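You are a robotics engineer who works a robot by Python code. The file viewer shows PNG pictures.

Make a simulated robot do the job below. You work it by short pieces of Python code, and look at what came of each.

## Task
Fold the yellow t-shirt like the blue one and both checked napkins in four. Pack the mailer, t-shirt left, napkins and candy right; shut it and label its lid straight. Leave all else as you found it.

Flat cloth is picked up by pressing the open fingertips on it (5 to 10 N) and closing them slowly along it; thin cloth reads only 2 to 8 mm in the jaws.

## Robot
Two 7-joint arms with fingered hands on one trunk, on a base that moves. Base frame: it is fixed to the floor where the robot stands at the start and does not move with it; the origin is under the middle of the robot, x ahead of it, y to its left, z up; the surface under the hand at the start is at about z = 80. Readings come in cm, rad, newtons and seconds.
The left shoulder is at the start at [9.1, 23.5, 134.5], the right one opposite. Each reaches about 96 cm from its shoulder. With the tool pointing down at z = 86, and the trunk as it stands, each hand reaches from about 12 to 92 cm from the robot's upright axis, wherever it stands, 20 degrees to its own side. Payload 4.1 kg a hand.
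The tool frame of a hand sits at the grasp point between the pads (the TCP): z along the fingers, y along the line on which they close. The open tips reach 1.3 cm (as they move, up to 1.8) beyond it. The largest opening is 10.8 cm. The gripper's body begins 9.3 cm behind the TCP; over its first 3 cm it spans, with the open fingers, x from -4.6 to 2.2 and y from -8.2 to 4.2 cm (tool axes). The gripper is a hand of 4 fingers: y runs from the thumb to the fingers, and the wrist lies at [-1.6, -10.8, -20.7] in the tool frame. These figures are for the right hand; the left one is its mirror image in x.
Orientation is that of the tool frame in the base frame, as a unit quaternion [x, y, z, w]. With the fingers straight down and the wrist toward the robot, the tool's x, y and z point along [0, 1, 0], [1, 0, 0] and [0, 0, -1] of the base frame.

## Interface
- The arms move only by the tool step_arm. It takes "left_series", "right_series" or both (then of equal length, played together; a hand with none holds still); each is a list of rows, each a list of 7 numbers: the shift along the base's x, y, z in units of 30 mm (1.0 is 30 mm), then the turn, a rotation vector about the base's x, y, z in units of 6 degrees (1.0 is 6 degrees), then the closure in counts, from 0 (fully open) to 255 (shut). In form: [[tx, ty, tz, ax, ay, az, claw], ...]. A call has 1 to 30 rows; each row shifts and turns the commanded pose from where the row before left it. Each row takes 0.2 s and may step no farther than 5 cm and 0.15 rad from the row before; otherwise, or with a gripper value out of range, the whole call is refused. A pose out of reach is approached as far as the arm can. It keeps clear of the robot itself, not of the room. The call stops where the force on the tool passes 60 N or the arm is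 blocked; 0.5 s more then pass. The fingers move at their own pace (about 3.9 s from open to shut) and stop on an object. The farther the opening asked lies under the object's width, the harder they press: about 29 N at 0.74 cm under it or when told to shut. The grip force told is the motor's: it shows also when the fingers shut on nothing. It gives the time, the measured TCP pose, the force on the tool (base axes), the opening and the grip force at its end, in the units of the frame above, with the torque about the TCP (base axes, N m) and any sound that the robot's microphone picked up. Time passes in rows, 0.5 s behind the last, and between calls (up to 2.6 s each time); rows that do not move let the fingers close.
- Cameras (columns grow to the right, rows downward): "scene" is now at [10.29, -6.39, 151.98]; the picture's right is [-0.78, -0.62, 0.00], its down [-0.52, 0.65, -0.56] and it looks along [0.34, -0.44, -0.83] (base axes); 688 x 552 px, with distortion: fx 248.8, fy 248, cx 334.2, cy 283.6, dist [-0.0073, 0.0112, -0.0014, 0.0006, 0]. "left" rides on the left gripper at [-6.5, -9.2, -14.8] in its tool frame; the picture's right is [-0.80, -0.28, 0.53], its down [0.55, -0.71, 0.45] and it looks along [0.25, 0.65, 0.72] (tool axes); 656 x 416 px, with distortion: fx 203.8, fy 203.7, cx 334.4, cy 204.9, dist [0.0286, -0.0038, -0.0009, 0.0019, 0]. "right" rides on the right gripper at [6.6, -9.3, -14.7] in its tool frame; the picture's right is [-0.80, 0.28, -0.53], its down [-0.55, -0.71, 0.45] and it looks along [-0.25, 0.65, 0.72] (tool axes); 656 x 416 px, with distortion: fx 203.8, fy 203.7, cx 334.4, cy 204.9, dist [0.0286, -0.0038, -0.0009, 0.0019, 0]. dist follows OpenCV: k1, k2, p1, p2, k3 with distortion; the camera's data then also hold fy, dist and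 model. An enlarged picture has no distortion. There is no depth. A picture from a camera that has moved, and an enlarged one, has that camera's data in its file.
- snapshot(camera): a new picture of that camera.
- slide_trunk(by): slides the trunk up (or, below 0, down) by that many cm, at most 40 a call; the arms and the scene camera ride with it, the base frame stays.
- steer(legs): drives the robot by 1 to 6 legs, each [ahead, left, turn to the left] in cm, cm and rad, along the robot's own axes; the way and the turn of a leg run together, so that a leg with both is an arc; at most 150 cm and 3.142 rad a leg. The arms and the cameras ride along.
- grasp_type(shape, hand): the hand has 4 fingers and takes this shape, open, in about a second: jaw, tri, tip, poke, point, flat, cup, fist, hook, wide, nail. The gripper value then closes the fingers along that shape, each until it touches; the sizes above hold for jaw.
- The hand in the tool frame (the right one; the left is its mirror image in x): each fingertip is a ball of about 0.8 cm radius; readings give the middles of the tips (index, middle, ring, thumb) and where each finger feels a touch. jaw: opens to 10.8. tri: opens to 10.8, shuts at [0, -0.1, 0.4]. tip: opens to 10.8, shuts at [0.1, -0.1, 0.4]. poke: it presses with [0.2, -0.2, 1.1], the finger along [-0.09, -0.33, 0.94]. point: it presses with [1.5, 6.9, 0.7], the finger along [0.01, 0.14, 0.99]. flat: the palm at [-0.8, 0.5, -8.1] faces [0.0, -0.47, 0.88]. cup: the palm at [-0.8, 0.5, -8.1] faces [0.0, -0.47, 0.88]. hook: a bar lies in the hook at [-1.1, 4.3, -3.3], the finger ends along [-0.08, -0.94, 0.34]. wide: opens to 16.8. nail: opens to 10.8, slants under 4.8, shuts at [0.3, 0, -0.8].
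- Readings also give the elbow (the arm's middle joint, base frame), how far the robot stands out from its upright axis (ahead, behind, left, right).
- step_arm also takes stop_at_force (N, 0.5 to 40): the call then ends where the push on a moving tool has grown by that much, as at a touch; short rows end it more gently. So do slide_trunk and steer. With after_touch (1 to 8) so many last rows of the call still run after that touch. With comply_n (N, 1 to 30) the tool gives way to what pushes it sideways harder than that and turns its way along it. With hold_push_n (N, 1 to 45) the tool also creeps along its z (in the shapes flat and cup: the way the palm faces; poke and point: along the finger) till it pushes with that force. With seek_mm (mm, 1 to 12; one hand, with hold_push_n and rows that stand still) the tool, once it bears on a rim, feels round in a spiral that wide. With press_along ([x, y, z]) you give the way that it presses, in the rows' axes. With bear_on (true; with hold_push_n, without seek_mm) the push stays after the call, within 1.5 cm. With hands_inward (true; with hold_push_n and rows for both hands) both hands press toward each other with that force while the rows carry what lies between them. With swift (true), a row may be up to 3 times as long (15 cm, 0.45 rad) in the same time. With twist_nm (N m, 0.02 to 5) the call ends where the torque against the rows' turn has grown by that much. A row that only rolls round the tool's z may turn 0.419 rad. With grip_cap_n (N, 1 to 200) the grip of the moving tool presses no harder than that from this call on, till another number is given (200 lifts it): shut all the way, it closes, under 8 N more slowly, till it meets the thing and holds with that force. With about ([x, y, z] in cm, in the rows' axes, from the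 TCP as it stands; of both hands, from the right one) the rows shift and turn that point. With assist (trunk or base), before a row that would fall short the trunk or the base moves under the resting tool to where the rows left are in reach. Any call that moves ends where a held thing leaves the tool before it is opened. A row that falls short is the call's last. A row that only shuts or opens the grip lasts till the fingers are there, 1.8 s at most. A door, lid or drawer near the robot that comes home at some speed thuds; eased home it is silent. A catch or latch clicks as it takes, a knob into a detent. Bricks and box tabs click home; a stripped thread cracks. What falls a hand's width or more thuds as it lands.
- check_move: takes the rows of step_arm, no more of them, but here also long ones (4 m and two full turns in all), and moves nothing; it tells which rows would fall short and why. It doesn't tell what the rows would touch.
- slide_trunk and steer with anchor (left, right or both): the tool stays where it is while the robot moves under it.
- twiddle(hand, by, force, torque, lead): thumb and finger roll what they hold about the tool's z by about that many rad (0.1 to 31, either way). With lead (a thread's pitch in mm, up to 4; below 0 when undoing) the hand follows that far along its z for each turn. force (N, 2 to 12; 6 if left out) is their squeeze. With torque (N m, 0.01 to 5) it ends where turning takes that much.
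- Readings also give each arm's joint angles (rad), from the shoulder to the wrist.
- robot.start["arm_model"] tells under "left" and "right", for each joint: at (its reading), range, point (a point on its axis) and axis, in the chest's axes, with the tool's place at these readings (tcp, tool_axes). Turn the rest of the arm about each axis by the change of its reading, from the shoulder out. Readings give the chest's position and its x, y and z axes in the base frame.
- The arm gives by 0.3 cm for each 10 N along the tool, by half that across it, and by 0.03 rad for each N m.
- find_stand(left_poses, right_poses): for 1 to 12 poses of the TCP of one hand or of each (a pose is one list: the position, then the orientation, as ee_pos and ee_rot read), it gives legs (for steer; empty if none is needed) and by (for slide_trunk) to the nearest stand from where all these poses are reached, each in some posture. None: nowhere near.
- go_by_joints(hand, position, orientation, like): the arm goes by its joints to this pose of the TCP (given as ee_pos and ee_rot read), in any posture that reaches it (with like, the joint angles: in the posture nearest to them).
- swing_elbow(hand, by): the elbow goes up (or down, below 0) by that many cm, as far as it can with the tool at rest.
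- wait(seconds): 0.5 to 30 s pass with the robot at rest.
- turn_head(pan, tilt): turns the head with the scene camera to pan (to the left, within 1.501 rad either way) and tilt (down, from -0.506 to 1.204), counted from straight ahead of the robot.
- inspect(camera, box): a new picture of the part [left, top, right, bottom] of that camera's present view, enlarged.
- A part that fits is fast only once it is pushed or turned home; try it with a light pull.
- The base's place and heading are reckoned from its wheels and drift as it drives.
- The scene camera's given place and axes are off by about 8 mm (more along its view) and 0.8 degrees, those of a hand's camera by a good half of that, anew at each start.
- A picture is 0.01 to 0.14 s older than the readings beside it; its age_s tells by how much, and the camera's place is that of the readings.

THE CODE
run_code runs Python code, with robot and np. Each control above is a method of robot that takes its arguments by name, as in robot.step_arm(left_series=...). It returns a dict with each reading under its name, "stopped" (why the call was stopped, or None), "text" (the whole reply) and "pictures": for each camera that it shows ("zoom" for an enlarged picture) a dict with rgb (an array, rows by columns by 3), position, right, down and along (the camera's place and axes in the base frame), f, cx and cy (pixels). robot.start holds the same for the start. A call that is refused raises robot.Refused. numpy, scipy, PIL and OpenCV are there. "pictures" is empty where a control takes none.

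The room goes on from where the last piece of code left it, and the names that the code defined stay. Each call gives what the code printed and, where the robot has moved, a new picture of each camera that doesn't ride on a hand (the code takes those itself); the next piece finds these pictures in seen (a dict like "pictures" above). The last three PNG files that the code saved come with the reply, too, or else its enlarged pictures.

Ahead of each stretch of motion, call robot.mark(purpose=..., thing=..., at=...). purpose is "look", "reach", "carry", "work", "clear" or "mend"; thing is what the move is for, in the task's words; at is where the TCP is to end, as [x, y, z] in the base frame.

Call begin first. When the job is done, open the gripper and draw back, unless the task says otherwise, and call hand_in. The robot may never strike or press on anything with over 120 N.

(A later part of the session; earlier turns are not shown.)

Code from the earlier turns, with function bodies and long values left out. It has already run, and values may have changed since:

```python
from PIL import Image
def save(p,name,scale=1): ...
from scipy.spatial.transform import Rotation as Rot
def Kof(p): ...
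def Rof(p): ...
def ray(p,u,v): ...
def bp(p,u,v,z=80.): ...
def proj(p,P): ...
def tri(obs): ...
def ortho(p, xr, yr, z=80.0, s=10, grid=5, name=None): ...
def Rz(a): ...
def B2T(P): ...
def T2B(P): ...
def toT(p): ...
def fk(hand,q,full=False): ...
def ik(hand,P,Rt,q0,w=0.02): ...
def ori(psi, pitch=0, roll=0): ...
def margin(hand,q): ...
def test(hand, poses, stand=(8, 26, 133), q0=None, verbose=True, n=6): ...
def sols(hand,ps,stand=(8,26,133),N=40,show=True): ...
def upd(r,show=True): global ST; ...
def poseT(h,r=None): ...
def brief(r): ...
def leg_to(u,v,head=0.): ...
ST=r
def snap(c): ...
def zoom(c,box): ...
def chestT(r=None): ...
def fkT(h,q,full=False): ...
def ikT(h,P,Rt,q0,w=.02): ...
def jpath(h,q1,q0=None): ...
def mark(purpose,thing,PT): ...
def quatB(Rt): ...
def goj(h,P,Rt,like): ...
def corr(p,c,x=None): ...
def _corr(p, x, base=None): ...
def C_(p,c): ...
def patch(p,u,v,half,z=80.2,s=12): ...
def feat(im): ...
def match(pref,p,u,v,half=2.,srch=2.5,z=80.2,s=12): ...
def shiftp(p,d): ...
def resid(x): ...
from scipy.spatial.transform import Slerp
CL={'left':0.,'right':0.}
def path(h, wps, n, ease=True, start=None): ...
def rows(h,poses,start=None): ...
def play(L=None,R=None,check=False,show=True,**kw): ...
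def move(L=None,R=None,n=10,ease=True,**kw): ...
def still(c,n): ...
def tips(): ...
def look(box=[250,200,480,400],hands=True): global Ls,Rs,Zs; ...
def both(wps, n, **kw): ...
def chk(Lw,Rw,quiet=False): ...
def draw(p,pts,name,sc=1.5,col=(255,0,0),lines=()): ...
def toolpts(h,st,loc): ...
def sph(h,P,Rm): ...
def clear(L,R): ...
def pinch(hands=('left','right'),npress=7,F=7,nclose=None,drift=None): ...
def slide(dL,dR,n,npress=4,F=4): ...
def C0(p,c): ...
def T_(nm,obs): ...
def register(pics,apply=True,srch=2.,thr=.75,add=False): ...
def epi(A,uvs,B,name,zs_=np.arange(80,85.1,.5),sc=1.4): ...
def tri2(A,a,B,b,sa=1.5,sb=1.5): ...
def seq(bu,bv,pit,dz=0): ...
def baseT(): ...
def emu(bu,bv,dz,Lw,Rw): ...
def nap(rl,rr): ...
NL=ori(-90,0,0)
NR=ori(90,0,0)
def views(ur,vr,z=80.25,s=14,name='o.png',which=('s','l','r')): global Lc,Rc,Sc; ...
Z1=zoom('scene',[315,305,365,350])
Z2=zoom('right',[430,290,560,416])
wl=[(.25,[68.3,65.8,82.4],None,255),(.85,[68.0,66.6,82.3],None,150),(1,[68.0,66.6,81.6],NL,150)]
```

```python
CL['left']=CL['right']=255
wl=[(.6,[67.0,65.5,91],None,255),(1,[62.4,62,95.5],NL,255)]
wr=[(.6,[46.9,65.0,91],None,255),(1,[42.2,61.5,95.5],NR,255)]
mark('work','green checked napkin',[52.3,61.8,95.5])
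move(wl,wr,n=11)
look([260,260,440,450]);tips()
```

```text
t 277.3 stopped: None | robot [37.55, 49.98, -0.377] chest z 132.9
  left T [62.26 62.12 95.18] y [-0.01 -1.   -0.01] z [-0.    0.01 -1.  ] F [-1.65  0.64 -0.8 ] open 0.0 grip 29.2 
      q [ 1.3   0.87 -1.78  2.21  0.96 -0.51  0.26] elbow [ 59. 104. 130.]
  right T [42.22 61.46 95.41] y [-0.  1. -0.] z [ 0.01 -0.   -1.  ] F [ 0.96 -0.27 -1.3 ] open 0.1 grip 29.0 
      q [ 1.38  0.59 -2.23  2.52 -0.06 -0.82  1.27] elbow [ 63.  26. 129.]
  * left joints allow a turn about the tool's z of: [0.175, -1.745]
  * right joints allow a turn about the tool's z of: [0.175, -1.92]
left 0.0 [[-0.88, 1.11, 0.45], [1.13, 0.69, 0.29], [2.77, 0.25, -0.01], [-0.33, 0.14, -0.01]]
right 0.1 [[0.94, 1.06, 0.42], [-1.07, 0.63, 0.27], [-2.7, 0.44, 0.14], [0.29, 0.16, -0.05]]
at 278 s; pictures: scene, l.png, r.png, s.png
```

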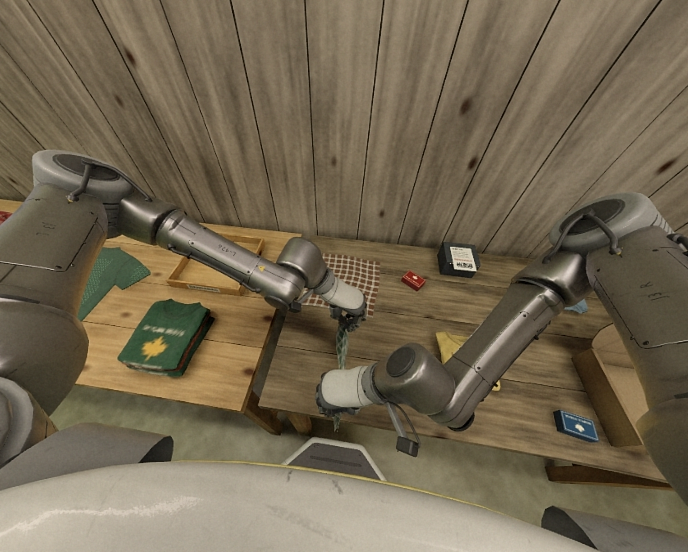

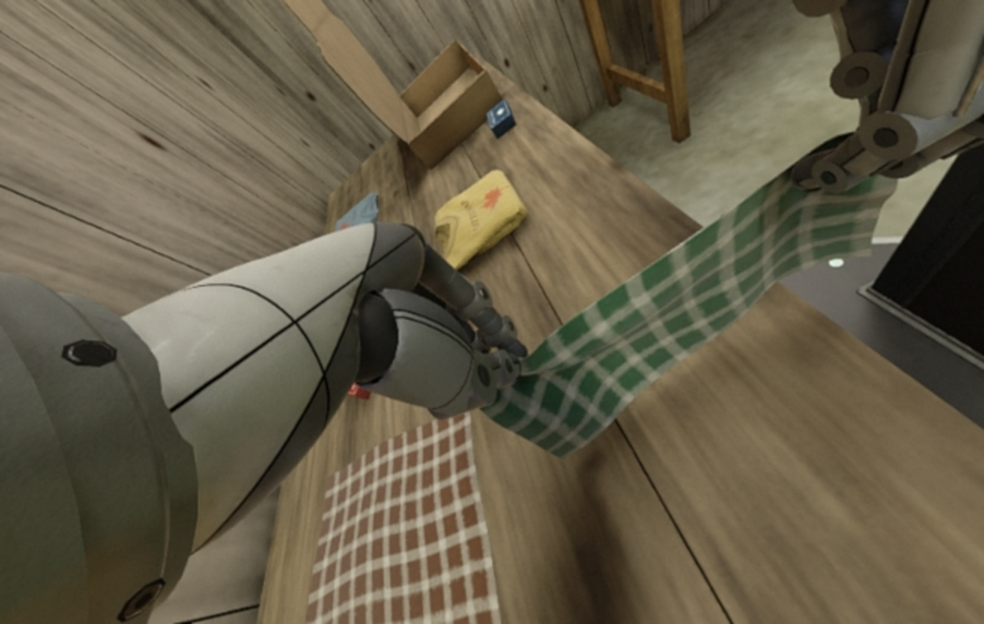

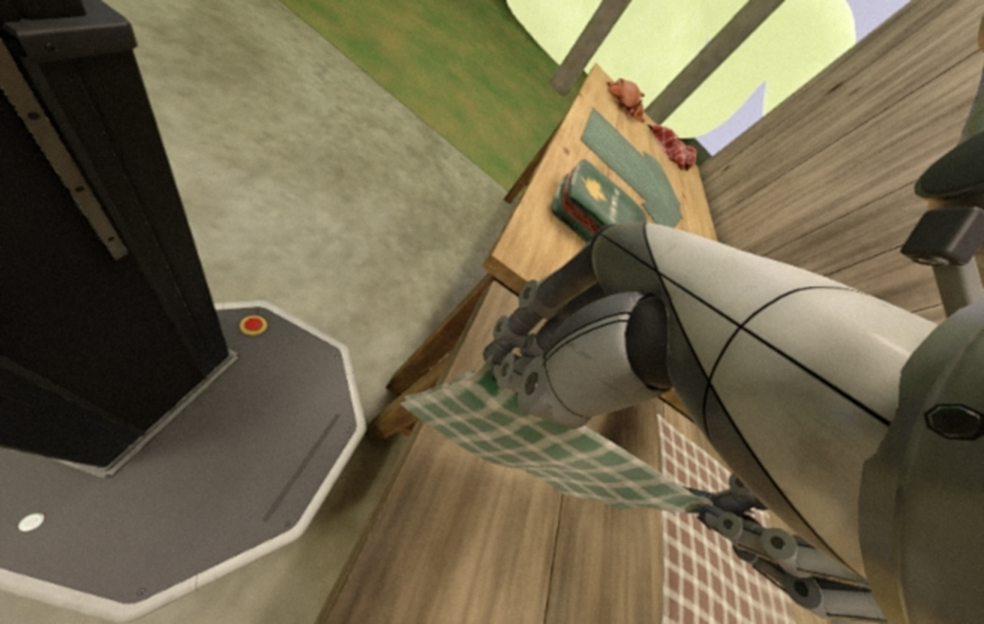

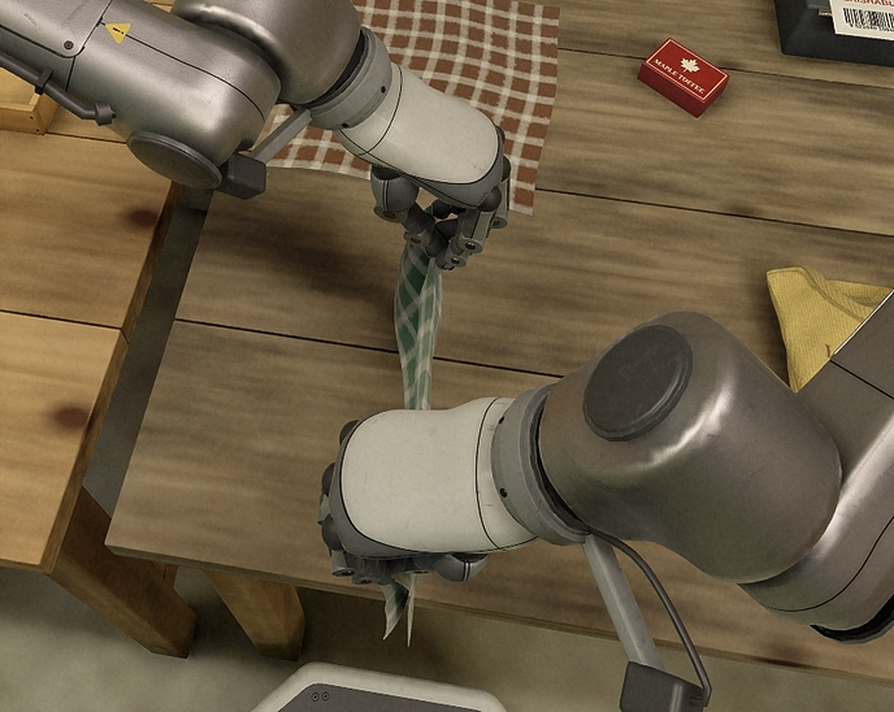

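```python
Sc=C_(Zs,'scene');Lc=C_(Ls,'left');Rc=C_(Rs,'right')
print('left half near',tri2(Lc,(871,254),Sc,(386,638),1.5,1.3))
print('right half near',tri2(Rc,(401,404),Sc,(409,645),1.5,1.3))
def bpv(p,u,v,vv,sc=1.5):
    w=ray(p,u/sc,v/sc);o=np.array(p['position']);return o+w*(vv-o[1])/w[1]
for vv in (62,62.5,63): print(bpv(Lc,561,456,vv),bpv(Lc,700,347,vv))
```

```text
left half near (array([39.51, 61.9 , 83.33]), array([0.08, 0.08]))
right half near (array([39.06, 60.32, 85.53]), array([0.03, 0.03]))
[68.66 62.   72.64] [51.1  62.   82.82]
[67.95 62.5  74.71] [51.37 62.5  84.33]
[67.24 63.   76.78] [51.63 63.   85.83]
at 278 s; pictures: none, as the robot has not moved
```

```python
Z1=zoom('left',[310,80,620,320]);Image.fromarray(Z1['rgb']).resize((1312,832),Image.LANCZOS).save('l.png')
Z2=zoom('right',[255,215,490,365]);Image.fromarray(Z2['rgb']).resize((1312,832),Image.LANCZOS).save('r.png')
Z3=zoom('scene',[320,400,360,440]);save(Z3,'s.png',1)
```

```text
at 278 s; pictures: l.png, r.png, s.png
```

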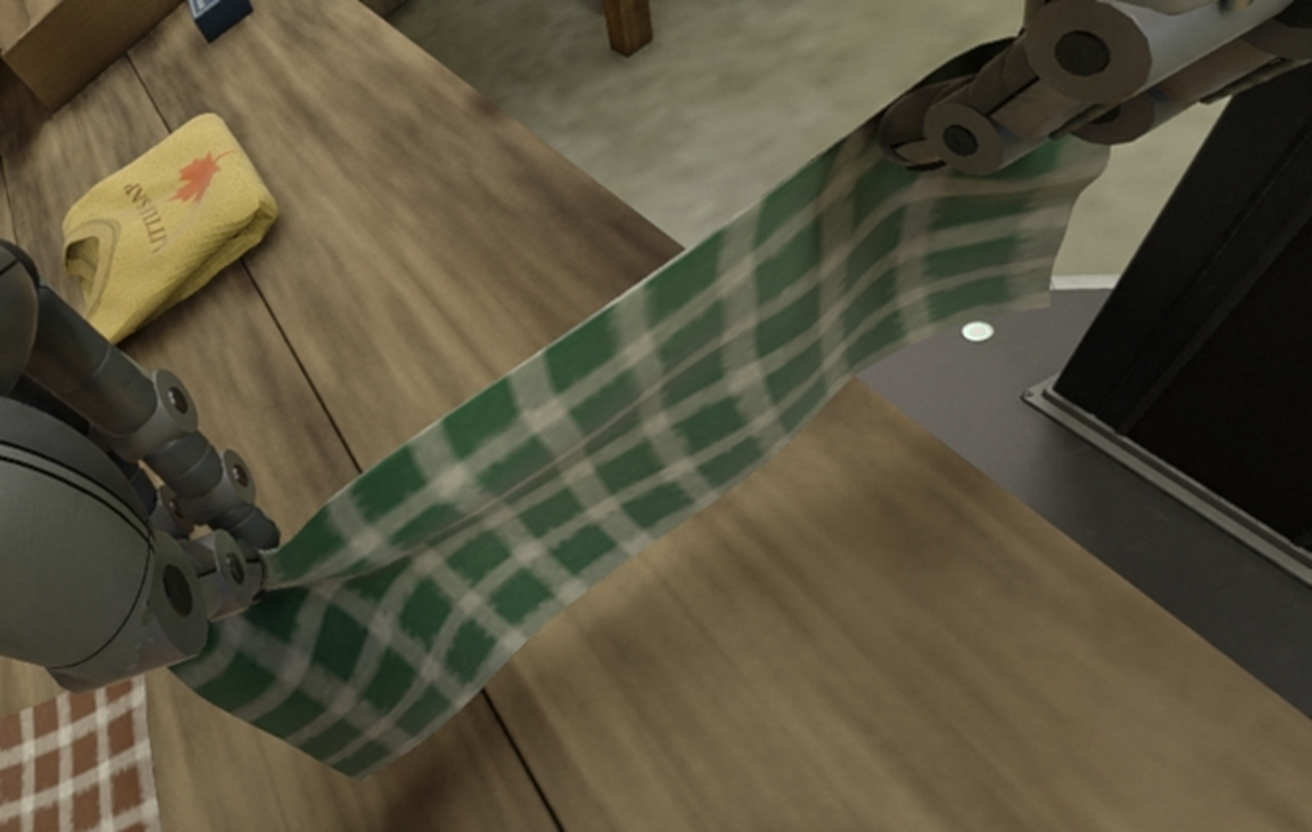

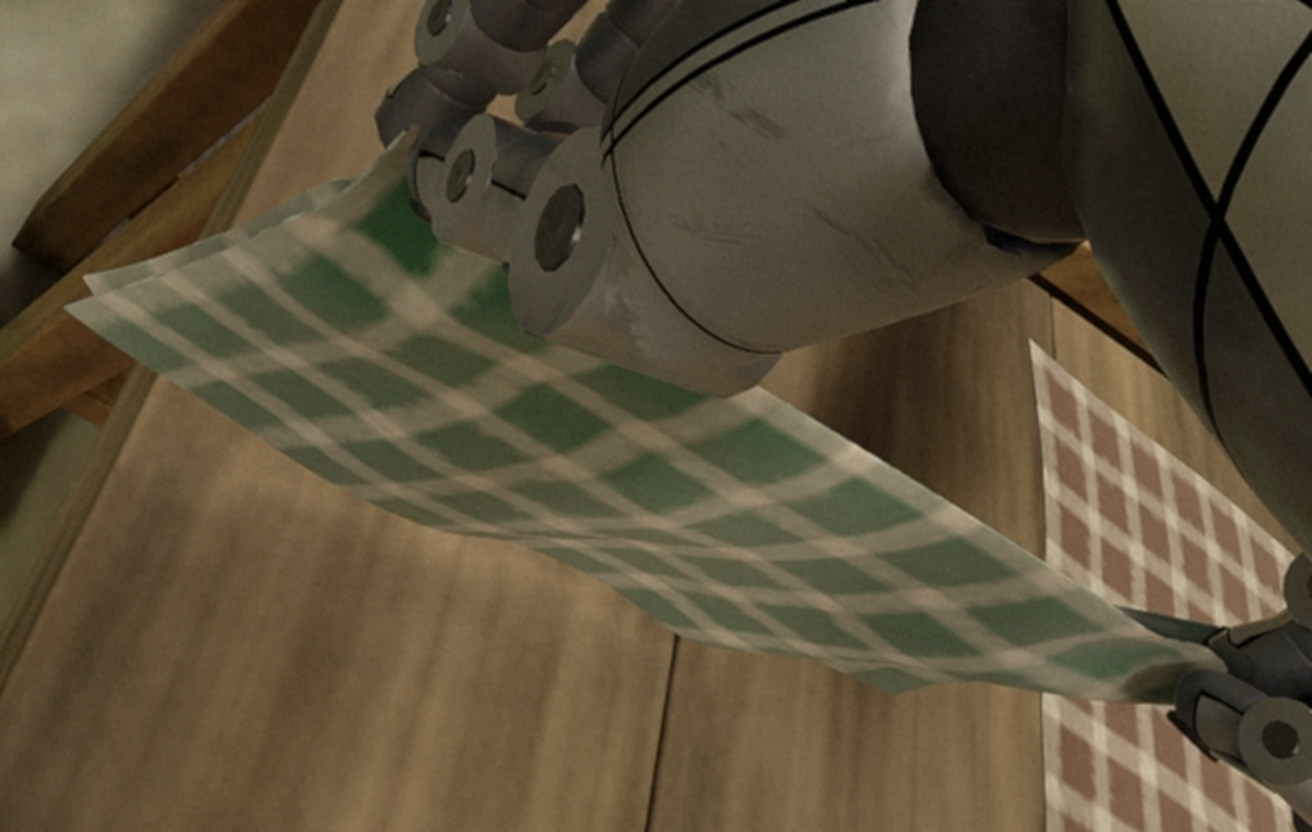

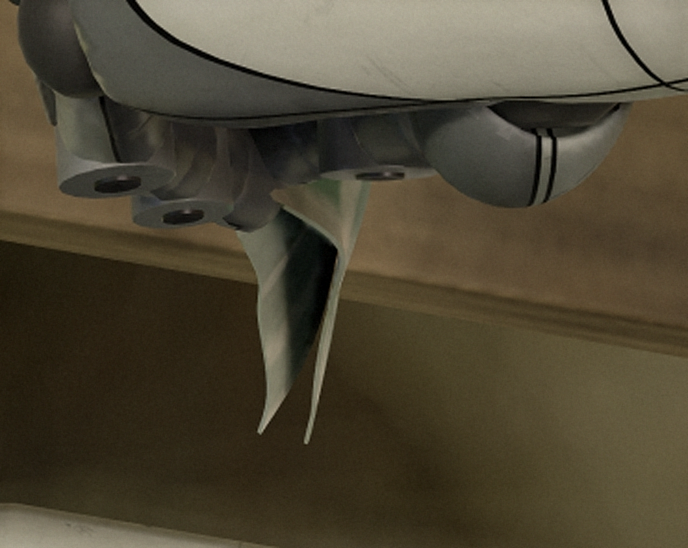

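```python
def lay_wps(u,vs,zs,ts,R0,R1,dv=0):
    sl=Slerp([0,1],Rot.from_matrix([R0,R1]))
    return [(t,[u,v+dv,z],sl(t).as_matrix(),255) for t,v,z in zip(ts,vs,zs)]
vs=[63,66.5,72,77.2];zs=[92.2,90.6,86,82.5];ts=[.2,.38,.7,1]
wl=lay_wps(62.4,vs,zs,ts,NL,ori(-90,20,0),.6);wr=lay_wps(42.2,vs,zs,ts,NR,ori(90,-20,0))
L=path('left',wl,14);R=path('right',wr,14)
r=play(L,R,check=True)
if 'every row is in reach' in r['text']:
    mark('work','green checked napkin',[52.3,77.5,82.5])
    play(L,R);look([240,280,400,440]);views((35,75),(55,85),s=15)
```

```text
every row is in reach
left fingertips at the last pose, as now bent (base frame): [[85.3, 49.2, 82.4], [87.3, 48.9, 82.4], [89.0, 48.7, 82.6], [86.2, 49.9, 82.5]]
right fingertips at the last pose, as now bent (base frame): [[66.8, 58.0, 81.7], [68.7, 56.9, 81.9], [70.1, 56.2, 82.2], [67.3, 57.2, 82.5]]
t 281.4 stopped: None | robot [37.55, 49.98, -0.377] chest z 132.88
  left T [62.39 77.82 82.45] y [ 0.   -0.94  0.34] z [ 0.   -0.34 -0.94] F [-2.79 -1.09  1.8 ] open 0.0 grip 29.7 
      q [ 1.21  0.98 -2.31  1.82  0.84  0.5   0.02] elbow [ 54. 109. 128.]
  right T [42.14 77.31 82.46] y [ 0.    0.94 -0.34] z [-0.01 -0.34 -0.94] F [ 2.37 -0.58 -0.6 ] open 0.08 grip 29.1 
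      q [ 1.41 -0.06 -2.08  1.91  0.69 -0.84  1.11] elbow [ 60.  50. 123.]
  * left joints allow a turn about the tool's z of: [4.189, -0.349]
  * right joints allow a turn about the tool's z of: [1.222, -0.349]
at 281 s; pictures: scene, r.png, s.png, o.png
```

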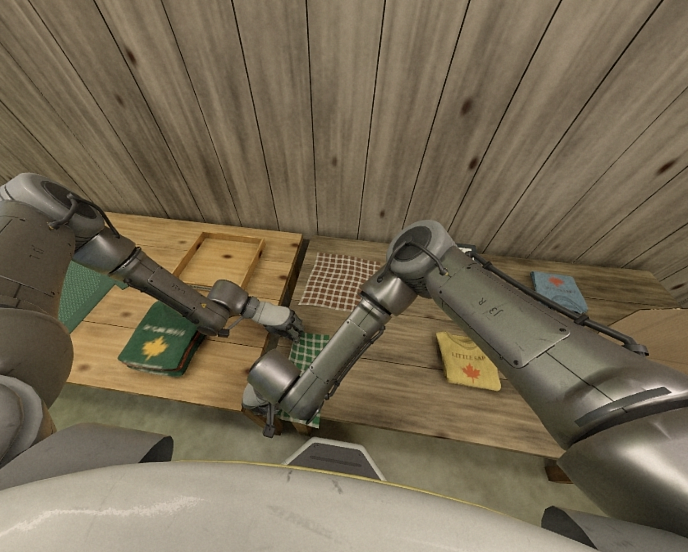

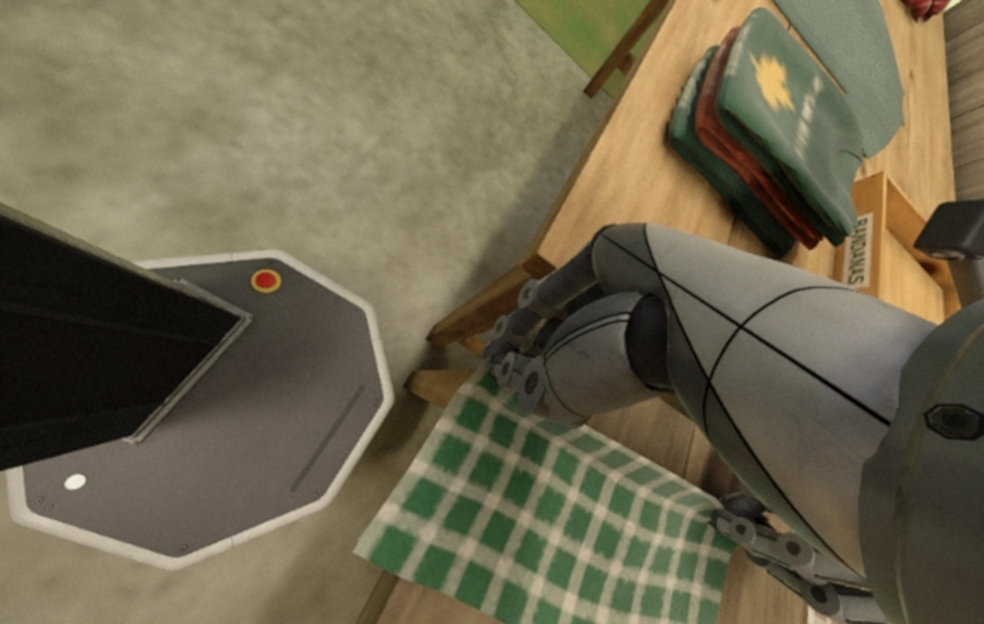

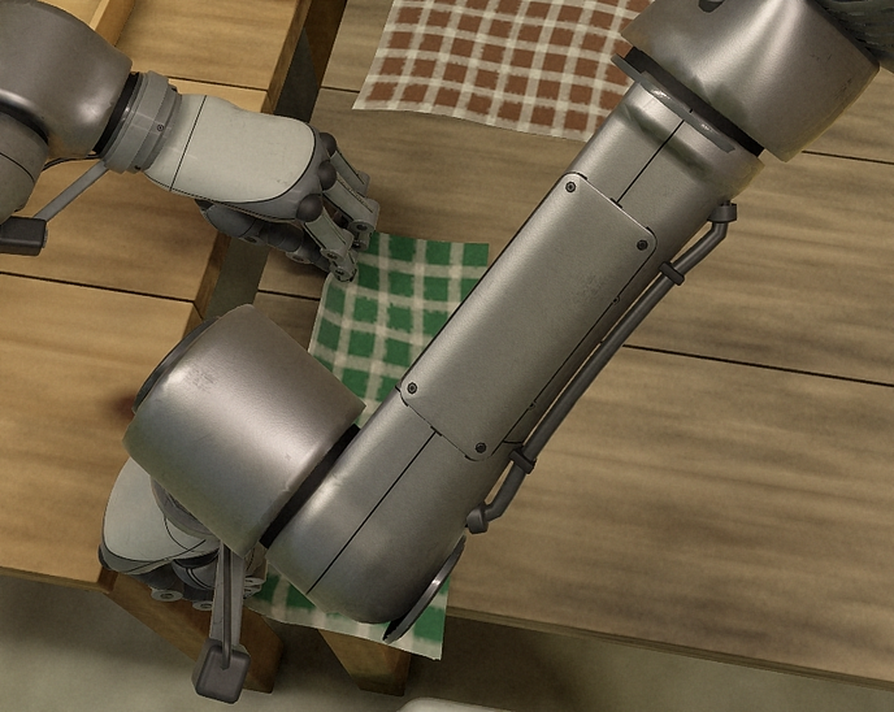

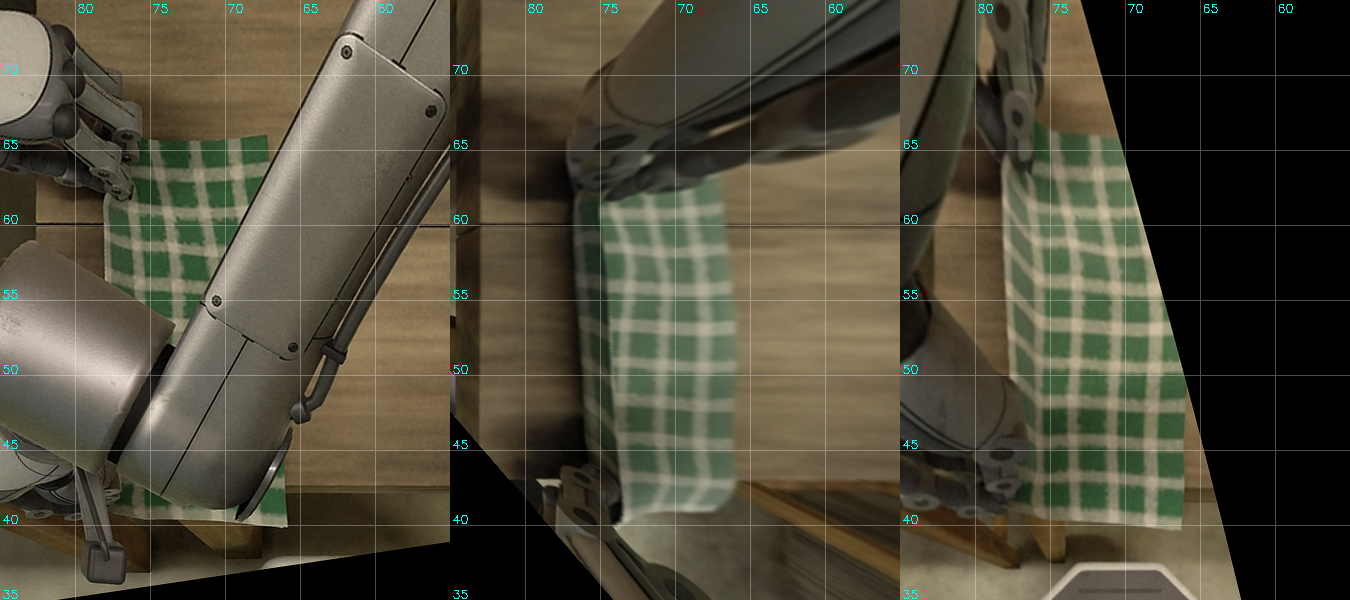

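```python
Zn=zoom('scene',[290,235,400,325])
ortho(C_(Zn,'scene'),(70,105),(48,84),z=80.25,s=22,grid=5,name='o.png')
BL=ori(-93,0,20);BR=ori(87,0,0)
chk([([62.4,80.3,83],ori(-90,20,0)),([66,79,89],ori(-90,10,5)),([93,65.5,87],BL),([96.3,65,81.3],BL)],[([42.2,79.8,83],ori(90,-20,0)),([46,78,89],ori(90,-10,0)),([77,66.5,87],BR),([78.3,66.5,81.3],BR)])
for dz in (-5,-8):
  emu(*baseT(),dz,[([66,79,89],ori(-90,10,5)),([93,65.5,87],BL),([96.3,65,81.3],ori(-93,0,12))],[([46,78,89],ori(90,-10,0)),([77,66.5,87],BR),([78.3,66.5,81.3],BR)])
```

```text
left hand would fall short: row 4 (row 4: joint 3 at its end (1 is at the shoulder); short by 1.4 cm and 0.0 rad; the last pose is in reach with the trunk moved by -5.0 cm; with assist the robot looks for a place from which the rows are in reach)
    left hand would fall short: row 3 (row 3: joint 3 at its end (1 is at the shoulder); short by 1.4 cm and 0.035 rad; the last pose is in reach with the trunk moved by -5.0 cm; with assist the robot looks for a place from which the rows are in reach)
    left hand would fall short: row 3 (row 3: joint 3 at its end (1 is at the shoulder); short by 0.4 cm and 0.017 rad; another posture of the arm reaches the last pose; with assist the robot looks for a place from which the rows are in reach)
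at 281 s; pictures: scene, o.png
```

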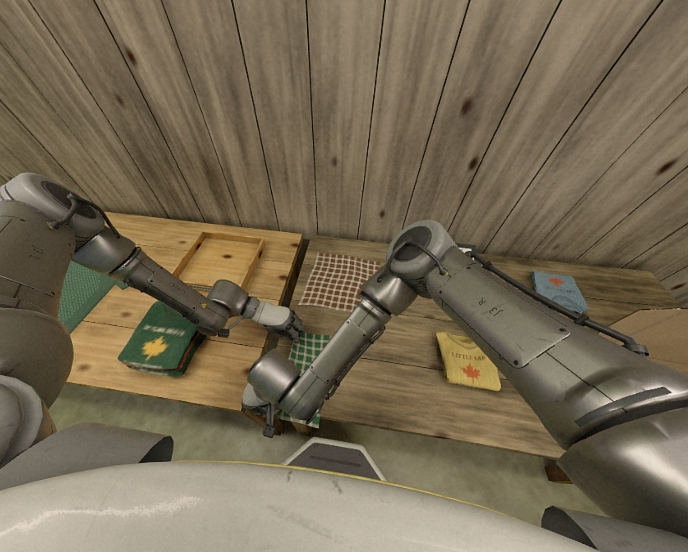

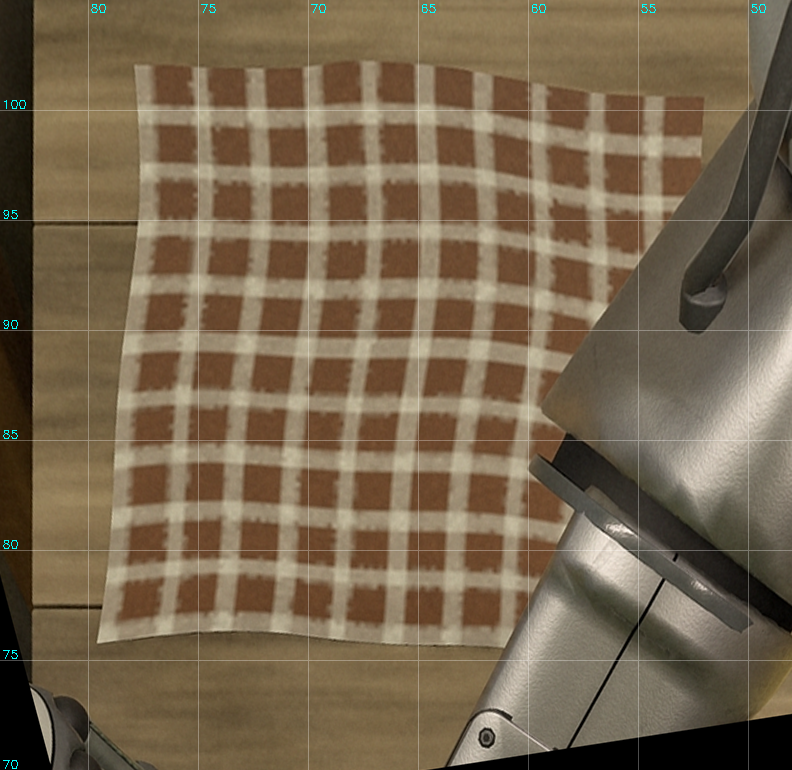

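```python
for dz,ro in ((-12,15),(-15,12),(-15,15)):
  BL=ori(-94,0,ro);BR=ori(86,0,0)
  print(dz,ro)
  emu(*baseT(),dz,[([66,79,89],ori(-90,10,5)),([93,65.5,87],BL),([97.8,65,81.3],BL),([92,63,95.5],BL),([78,60,95.5],ori(-90,0,ro))],[([46,78,89],ori(90,-10,0)),([77,66.5,87],BR),([78.7,66.4,81.3],BR),([72.8,63,95.5],BR),([59,60,95.5],NR)])
  def flat(vc,dv=4.8):
    Lw=[];Rw=[]
    for (u,z,p,ro) in [(36,88,20,6),(35,81,60,5),(41.3,81,60,5),(45,86,15,8),(54,87,-15,12),(63.5,83,-35,14)]:
        Lw.append((np.array([u,vc+dv,z]),ori(-11,p,-ro)));Rw.append((np.array([u,vc-dv,z]),ori(11,p,ro)))
    return Lw,Rw
  a=flat(50);b=flat(72)
  emu(-1,61,dz,[([61.3,59,95.5],ori(-90,0,ro)),([61.3,43,82.5],ori(-90,-20,ro)),([50,55,90],ori(-45,0,0))]+a[0]+b[0],[([42.2,59,95.5],NR),([42.2,43,82.5],ori(90,20,0)),([40,40,90],ori(45,0,0))]+a[1]+b[1])
print(clear([(p,r_,0) for p,r_ in a[0]],[(p,r_,0) for p,r_ in a[1]]))
```

```text
-12 15
    every row is in reach
    left hand would fall short: row 10, 11 (row 10: joint 3, 4 at its end (1 is at the shoulder); short by 7.5 cm and 0.209 rad; another posture of the arm reaches the last pose; with assist the robot looks for a place from which the rows are in reach) | right hand would fall short: row 4, 5, 11, 12, 13 (row 4: joint 3, 4 at its end (1 is at the shoulder); short by 5.3 cm and 0.506 rad; another posture of the arm reaches the last pose; with assist the robot looks for a place from which the rows are in reach)
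-15 12
    every row is in reach
    left hand would fall short: row 5, 6, 7, 10, 11 (row 5: joint 4, 6, 7 at its end (1 is at the shoulder); short by 5.8 cm and 0.576 rad; another posture of the arm reaches the last pose; with assist the robot looks for a place from which the rows are in reach) | right hand would fall short: row 3, 4, 5, 10, 11, 12, 13 (row 3: joint 3, 4 at its end (1 is at the shoulder); short by 0.5 cm and 0.035 rad; another posture of the arm reaches the last pose; with assist the robot looks for a place from which the rows are in reach)
-15 15
    every row is in reach
    left hand would fall short: row 5, 6, 7, 10, 11 (row 5: joint 4, 6, 7 at its end (1 is at the shoulder); short by 5.8 cm and 0.576 rad; another posture of the arm reaches the last pose; with assist the robot looks for a place from which the rows are in reach) | right hand would fall short: row 3, 4, 5, 10, 11, 12, 13 (row 3: joint 3, 4 at its end (1 is at the shoulder); short by 0.5 cm and 0.035 rad; another posture of the arm reaches the last pose; with assist the robot looks for a place from which the rows are in reach)
[ 0.8  1.8  1.8  1.5  0.5 -1. ]
at 281 s; pictures: scene
```

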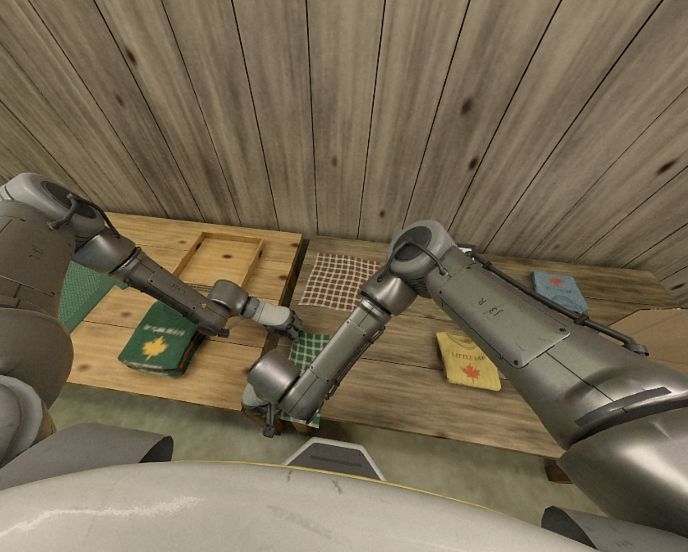

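```python
BL=ori(-94,0,14);BR=ori(86,0,0)
mark('clear','green checked napkin',[52.3,80,84])
wl=[(.45,[62.4,78.3,82.6],None,200),(1,[62.4,80.6,84.6],ori(-90,18,0),165)]
wr=[(.45,[42.2,77.8,82.6],None,200),(1,[42.2,80.1,84.6],ori(90,-18,0),165)]
L=path('left',wl,8,ease=False);R=path('right',wr,8,ease=False)
CLs=dict(CL);CL['left']=CL['right']=165
L+=path('left',[(.3,[67,79,91],ori(-90,12,3),150),(1,[96,65,99],BL,150)],14,start=L[-1][:2]);R+=path('right',[(.3,[47,78.5,91],ori(90,-12,0),150),(1,[77.7,66.4,99],BR,150)],14,start=R[-1][:2])
CL.update(CLs)
r=play(L,R,check=True);print(clear(L,R))
if 'every row is in reach' in r['text']:
    play(L[:8],R[:8])
    mark('reach','brown checked napkin',[87,65.7,86])
    play(L[8:],R[8:])
    upd(robot.slide_trunk(by=-13))
    look([260,220,440,460]);views((35,105),(48,84),s=12)
```

```text
every row is in reach
left fingertips at the last pose, as now bent (base frame): [[112.1, 25.1, 98.3], [113.9, 24.7, 99.0], [115.4, 24.4, 99.7], [112.9, 25.7, 99.0]]
right fingertips at the last pose, as now bent (base frame): [[96.1, 35.1, 98.6], [97.9, 33.9, 98.6], [99.2, 33.0, 98.9], [96.5, 34.2, 99.1]]
[12.5 12.5 12.5 12.5 12.5 12.5 12.5 12.5 12.4 12.3 12.1 11.9 11.6 11.3 10.9 10.4  9.9  9.4  8.9  8.5  8.1  7.9]
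t 284.7 stopped: None | robot [37.55, 49.98, -0.375] chest z 132.94
  left T [62.44 80.49 84.65] y [ 0.   -0.95  0.31] z [ 0.   -0.31 -0.95] F [-1.66 -0.43  0.3 ] open 3.74 grip 0.1 
      q [ 1.22  1.07 -2.29  1.84  0.66  0.48  0.16] elbow [ 52. 111. 130.]
  right T [42.23 80.09 84.63] y [-0.    0.95 -0.31] z [ 0.01 -0.31 -0.95] F [-0.01 -1.08 -0.1 ] open 3.61 grip 0.1 
      q [ 1.26 -0.03 -1.91  1.91  0.72 -1.02  0.91] elbow [ 59.  48. 118.]
  * left joints allow a turn about the tool's z of: [4.189, -0.349]
  * right joints allow a turn about the tool's z of: [1.222, -1.222]
t 288.7 stopped: None | robot [37.55, 49.97, -0.377] chest z 132.85
  left T [96.11 65.03 98.89] y [-0.07 -1.    0.  ] z [ 0.24 -0.02 -0.97] F [ 1.24 -0.16 -0.3 ] open 4.37 grip 0.1 
      q [ 1.55  0.47 -2.29  0.81  0.2   0.74  1.11] elbow [ 64.  88. 133.]
  right T [77.74 66.26 98.95] y [0.07 1.   0.  ] z [-0.  0. -1.] F [ 1.13 -0.96 -0.9 ] open 4.29 grip 0.1 
      q [ 1.57  0.59 -1.78  1.71  1.72 -0.42 -0.2 ] elbow [ 64.  29. 137.]
  * left joints allow a turn about the tool's z of: [0.175, -1.222]
  * right joints allow a turn about the tool's z of: [0.0, -1.571]
t 290.7 stopped: None | robot [37.55, 49.98, -0.375] chest z 119.87
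  left T [96.02 65.   86.07] y [-0.07 -1.    0.  ] z [ 0.24 -0.02 -0.97] F [-0.68  0.92 -1.2 ] open 4.37 grip 0.1 
      q [ 1.55  0.47 -2.29  0.81  0.19  0.74  1.11] elbow [ 64.  88. 120.]
  right T [77.73 66.31 86.05] y [0.07 1.   0.  ] z [-0.  0. -1.] F [ 0.87 -0.3  -0.3 ] open 4.29 grip 0.1 
      q [ 1.56  0.6  -1.77  1.71  1.72 -0.43 -0.2 ] elbow [ 64.  29. 123.]
at 291 s; pictures: scene, r.png, s.png, o.png
```

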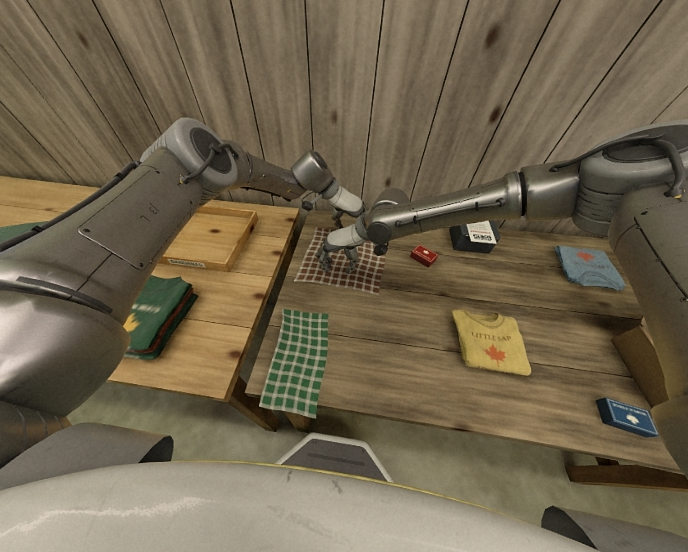

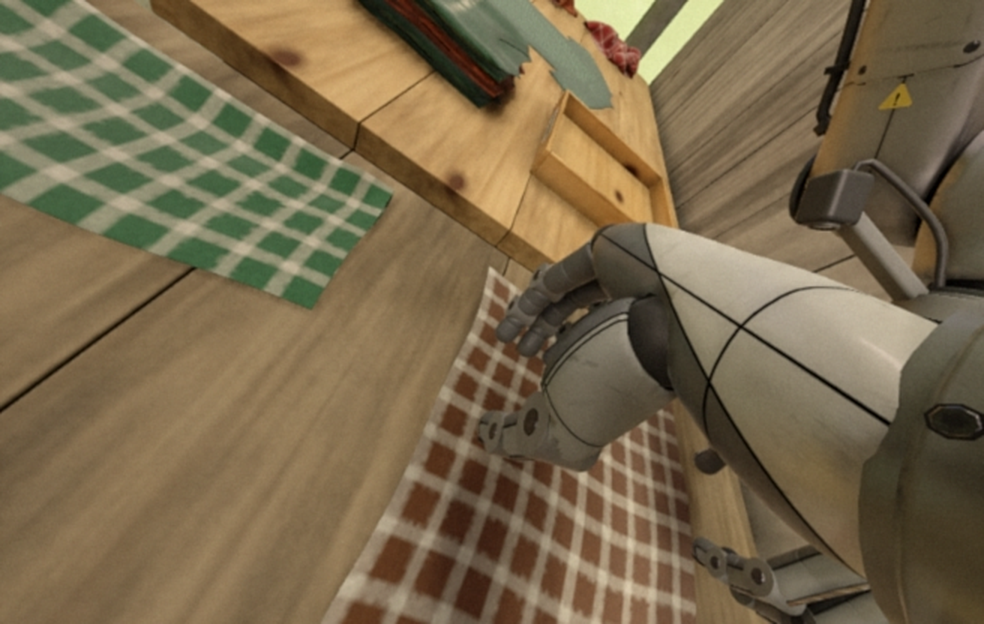

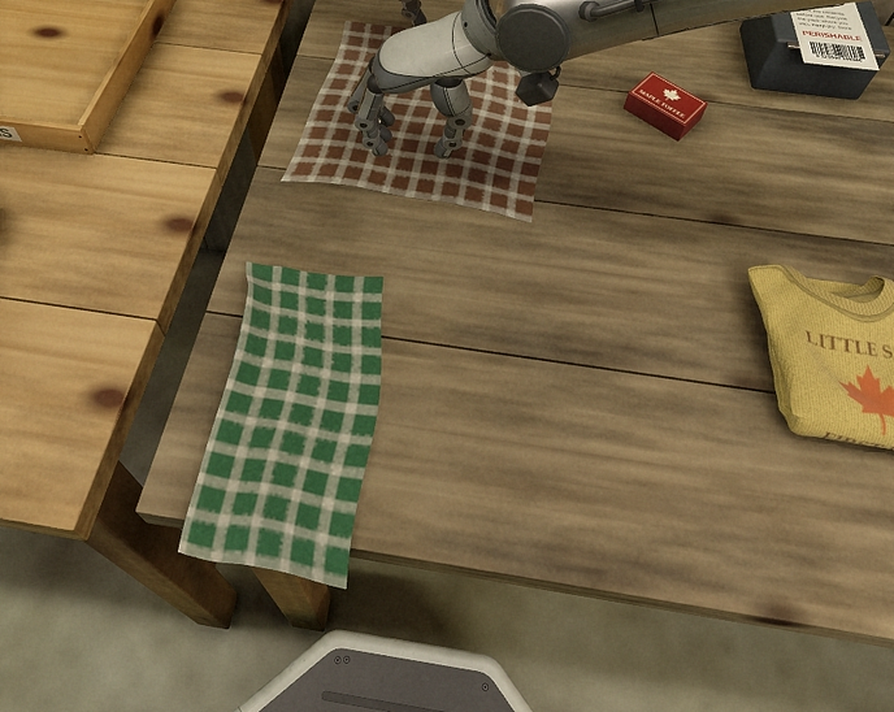

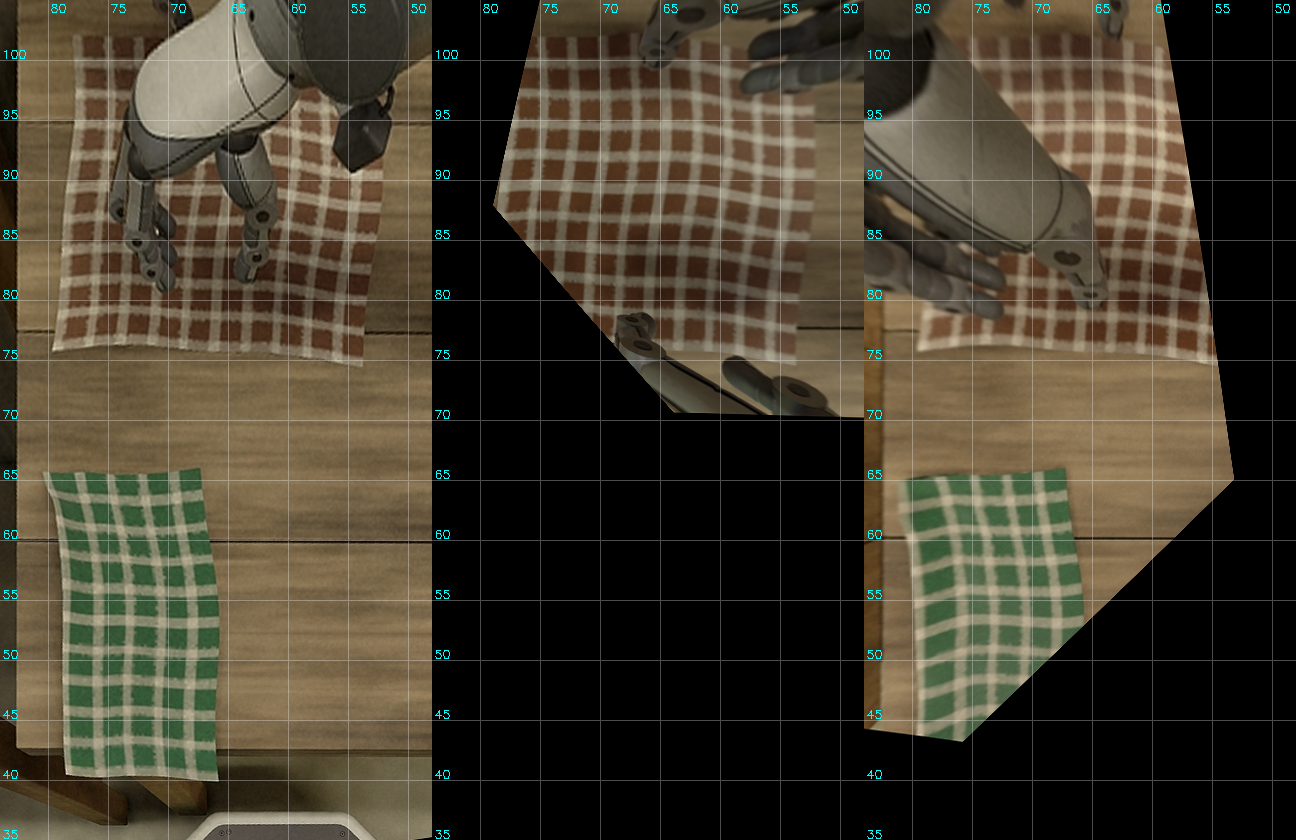

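```python
for ro in (6,8,10,12):
  for u in (97.2,97.8):
    print(ro,u);chk([([u,65,81.2],ori(-94,1.5,ro))],None)
```

```text
6 97.2
    left hand would fall short: row 1 (row 1: joint 3 at its end (1 is at the shoulder); short by 1.8 cm and 0.052 rad; the last pose is in reach with the trunk moved by -10.0 cm; with assist the robot looks for a place from which the rows are in reach)
6 97.8
    left hand would fall short: row 1 (row 1: joint 3 at its end (1 is at the shoulder); short by 2.4 cm and 0.07 rad; the last pose is in reach with the trunk moved by -10.0 cm; with assist the robot looks for a place from which the rows are in reach)
8 97.2
    left hand would fall short: row 1 (row 1: joint 3 at its end (1 is at the shoulder); short by 1.4 cm and 0.035 rad; the last pose is in reach with the trunk moved by -5.0 cm; with assist the robot looks for a place from which the rows are in reach)
8 97.8
    left hand would fall short: row 1 (row 1: joint 3 at its end (1 is at the shoulder); short by 1.9 cm and 0.035 rad; the last pose is in reach with the trunk moved by -5.0 cm; with assist the robot looks for a place from which the rows are in reach)
10 97.2
    left hand would fall short: row 1 (row 1: joint 3 at its end (1 is at the shoulder); short by 0.8 cm and 0.017 rad; another posture of the arm reaches the last pose; with assist the robot looks for a place from which the rows are in reach)
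10 97.8
    left hand would fall short: row 1 (row 1: joint 3 at its end (1 is at the shoulder); short by 1.4 cm and 0.017 rad; the last pose is in reach with the trunk moved by -5.0 cm; with assist the robot looks for a place from which the rows are in reach)
12 97.2
    every row is in reach
12 97.8
    left hand would fall short: row 1 (row 1: joint 3 at its end (1 is at the shoulder); short by 0.7 cm and 0.0 rad; another posture of the arm reaches the last pose; with assist the robot looks for a place from which the rows are in reach)
at 291 s; pictures: scene
```

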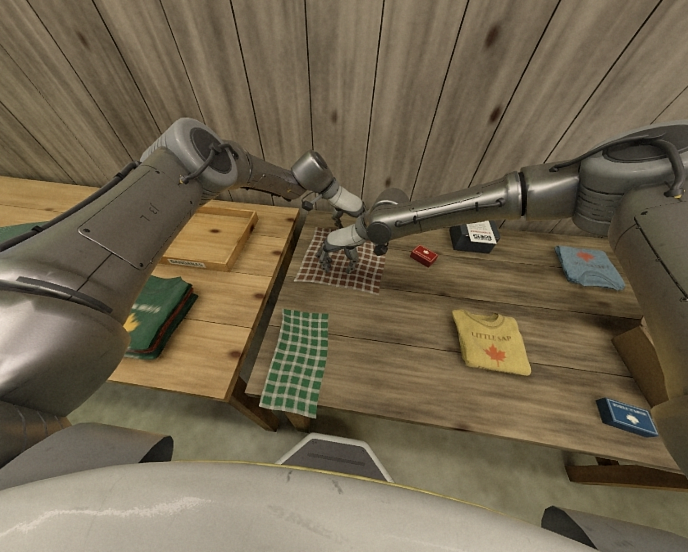

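```python
BL=ori(-94,2.5,11);BR=ori(86,0,0)
t=chk([([97.3,64.95,86],BL),([97.3,64.95,85.2],BL)],[([78.5,66.35,86],BR),([78.5,66.35,85.2],BR)])
if 'every row' in t:
    mark('reach','brown checked napkin',[88,65.7,81.7])
    move([(1,[97.3,64.95,86],BL,150)],[(1,[78.5,66.35,86],BR,150)],n=3)
    upd(robot.slide_trunk(by=-4.3))
    mark('work','brown checked napkin',[88,65.7,81.3])
    pinch(npress=6,F=8,nclose=14)
    look([280,200,410,310]);tips()
```

```text
every row is in reach
t 292.6 stopped: None | robot [37.55, 49.98, -0.375] chest z 119.95
  left T [97.19 64.99 86.  ] y [-0.07 -1.    0.04] z [ 0.19 -0.05 -0.98] F [-0.23 -1.06 -1.3 ] open 4.37 grip 0.1 
      q [ 1.47  0.4  -2.24  0.56  0.15  0.93  1.18] elbow [ 64.  86. 117.]
  right T [78.49 66.37 85.93] y [0.07 1.   0.  ] z [-0.  0. -1.] F [ 0.59 -0.41 -0.8 ] open 4.29 grip 0.0 
      q [ 1.55  0.59 -1.75  1.68  1.75 -0.46 -0.25] elbow [ 64.  29. 123.]
  * left joints allow a turn about the tool's z of: [0.0, -1.571]
  * right joints allow a turn about the tool's z of: [0.0, -1.92]
t 293.8 stopped: None | robot [37.56, 49.97, -0.375] chest z 115.73
  left T [97.16 64.97 81.76] y [-0.07 -1.    0.04] z [ 0.19 -0.05 -0.98] F [ 0.44 -0.58 -1.5 ] open 4.37 grip 0.0 
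      q [ 1.47  0.39 -2.24  0.56  0.15  0.93  1.18] elbow [ 64.  86. 112.]
  right T [78.45 66.29 81.71] y [0.07 1.   0.  ] z [-0.  0. -1.] F [ 0.28 -0.43 -0.7 ] open 4.29 grip 0.1 
      q [ 1.55  0.59 -1.75  1.68  1.75 -0.45 -0.25] elbow [ 64.  29. 119.]
t 296.2 stopped: stopped in row 8 (left hand): the held thing left the tool; the commanded pose is now the measured one | robot [37.56, 49.98, -0.375] chest z 115.71
  left T [97.4  64.88 81.46] y [-0.06 -1.    0.04] z [ 0.19 -0.05 -0.98] F [-0.18  0.47  1.8 ] open 3.74 grip 0.0 
      q [ 1.45  0.38 -2.24  0.51  0.16  0.95  1.18] elbow [ 64.  86. 112.]
  right T [78.51 66.54 81.2 ] y [0.07 1.   0.01] z [-0.    0.01 -1.  ] F [1.08 0.53 3.  ] open 2.7 grip 6.1 
      q [ 1.53  0.58 -1.74  1.66  1.75 -0.45 -0.26] elbow [ 64.  29. 118.]
  * left_touch: [[-1.29, 2.85, 1.34], -, -, [-0.23, -3.15, 1.23]]
  * left joints allow a turn about the tool's z of: [0.0, -1.571]
  * right joints allow a turn about the tool's z of: [0.0, -1.92]
  * stopped in row 8 (left hand): the held thing left the tool; the commanded pose is now the measured one
left 3.74 [[-0.93, 2.72, 0.52], [0.98, 2.55, 0.37], [2.87, 2.65, 0.02], [0.25, -2.71, 0.32]]
right 2.7 [[0.82, 1.65, 0.29], [-0.99, 1.95, 0.26], [-2.77, 1.74, -0.01], [-0.04, -1.41, 0.12]]
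at 296 s; pictures: scene, l.png, r.png, s.png
```

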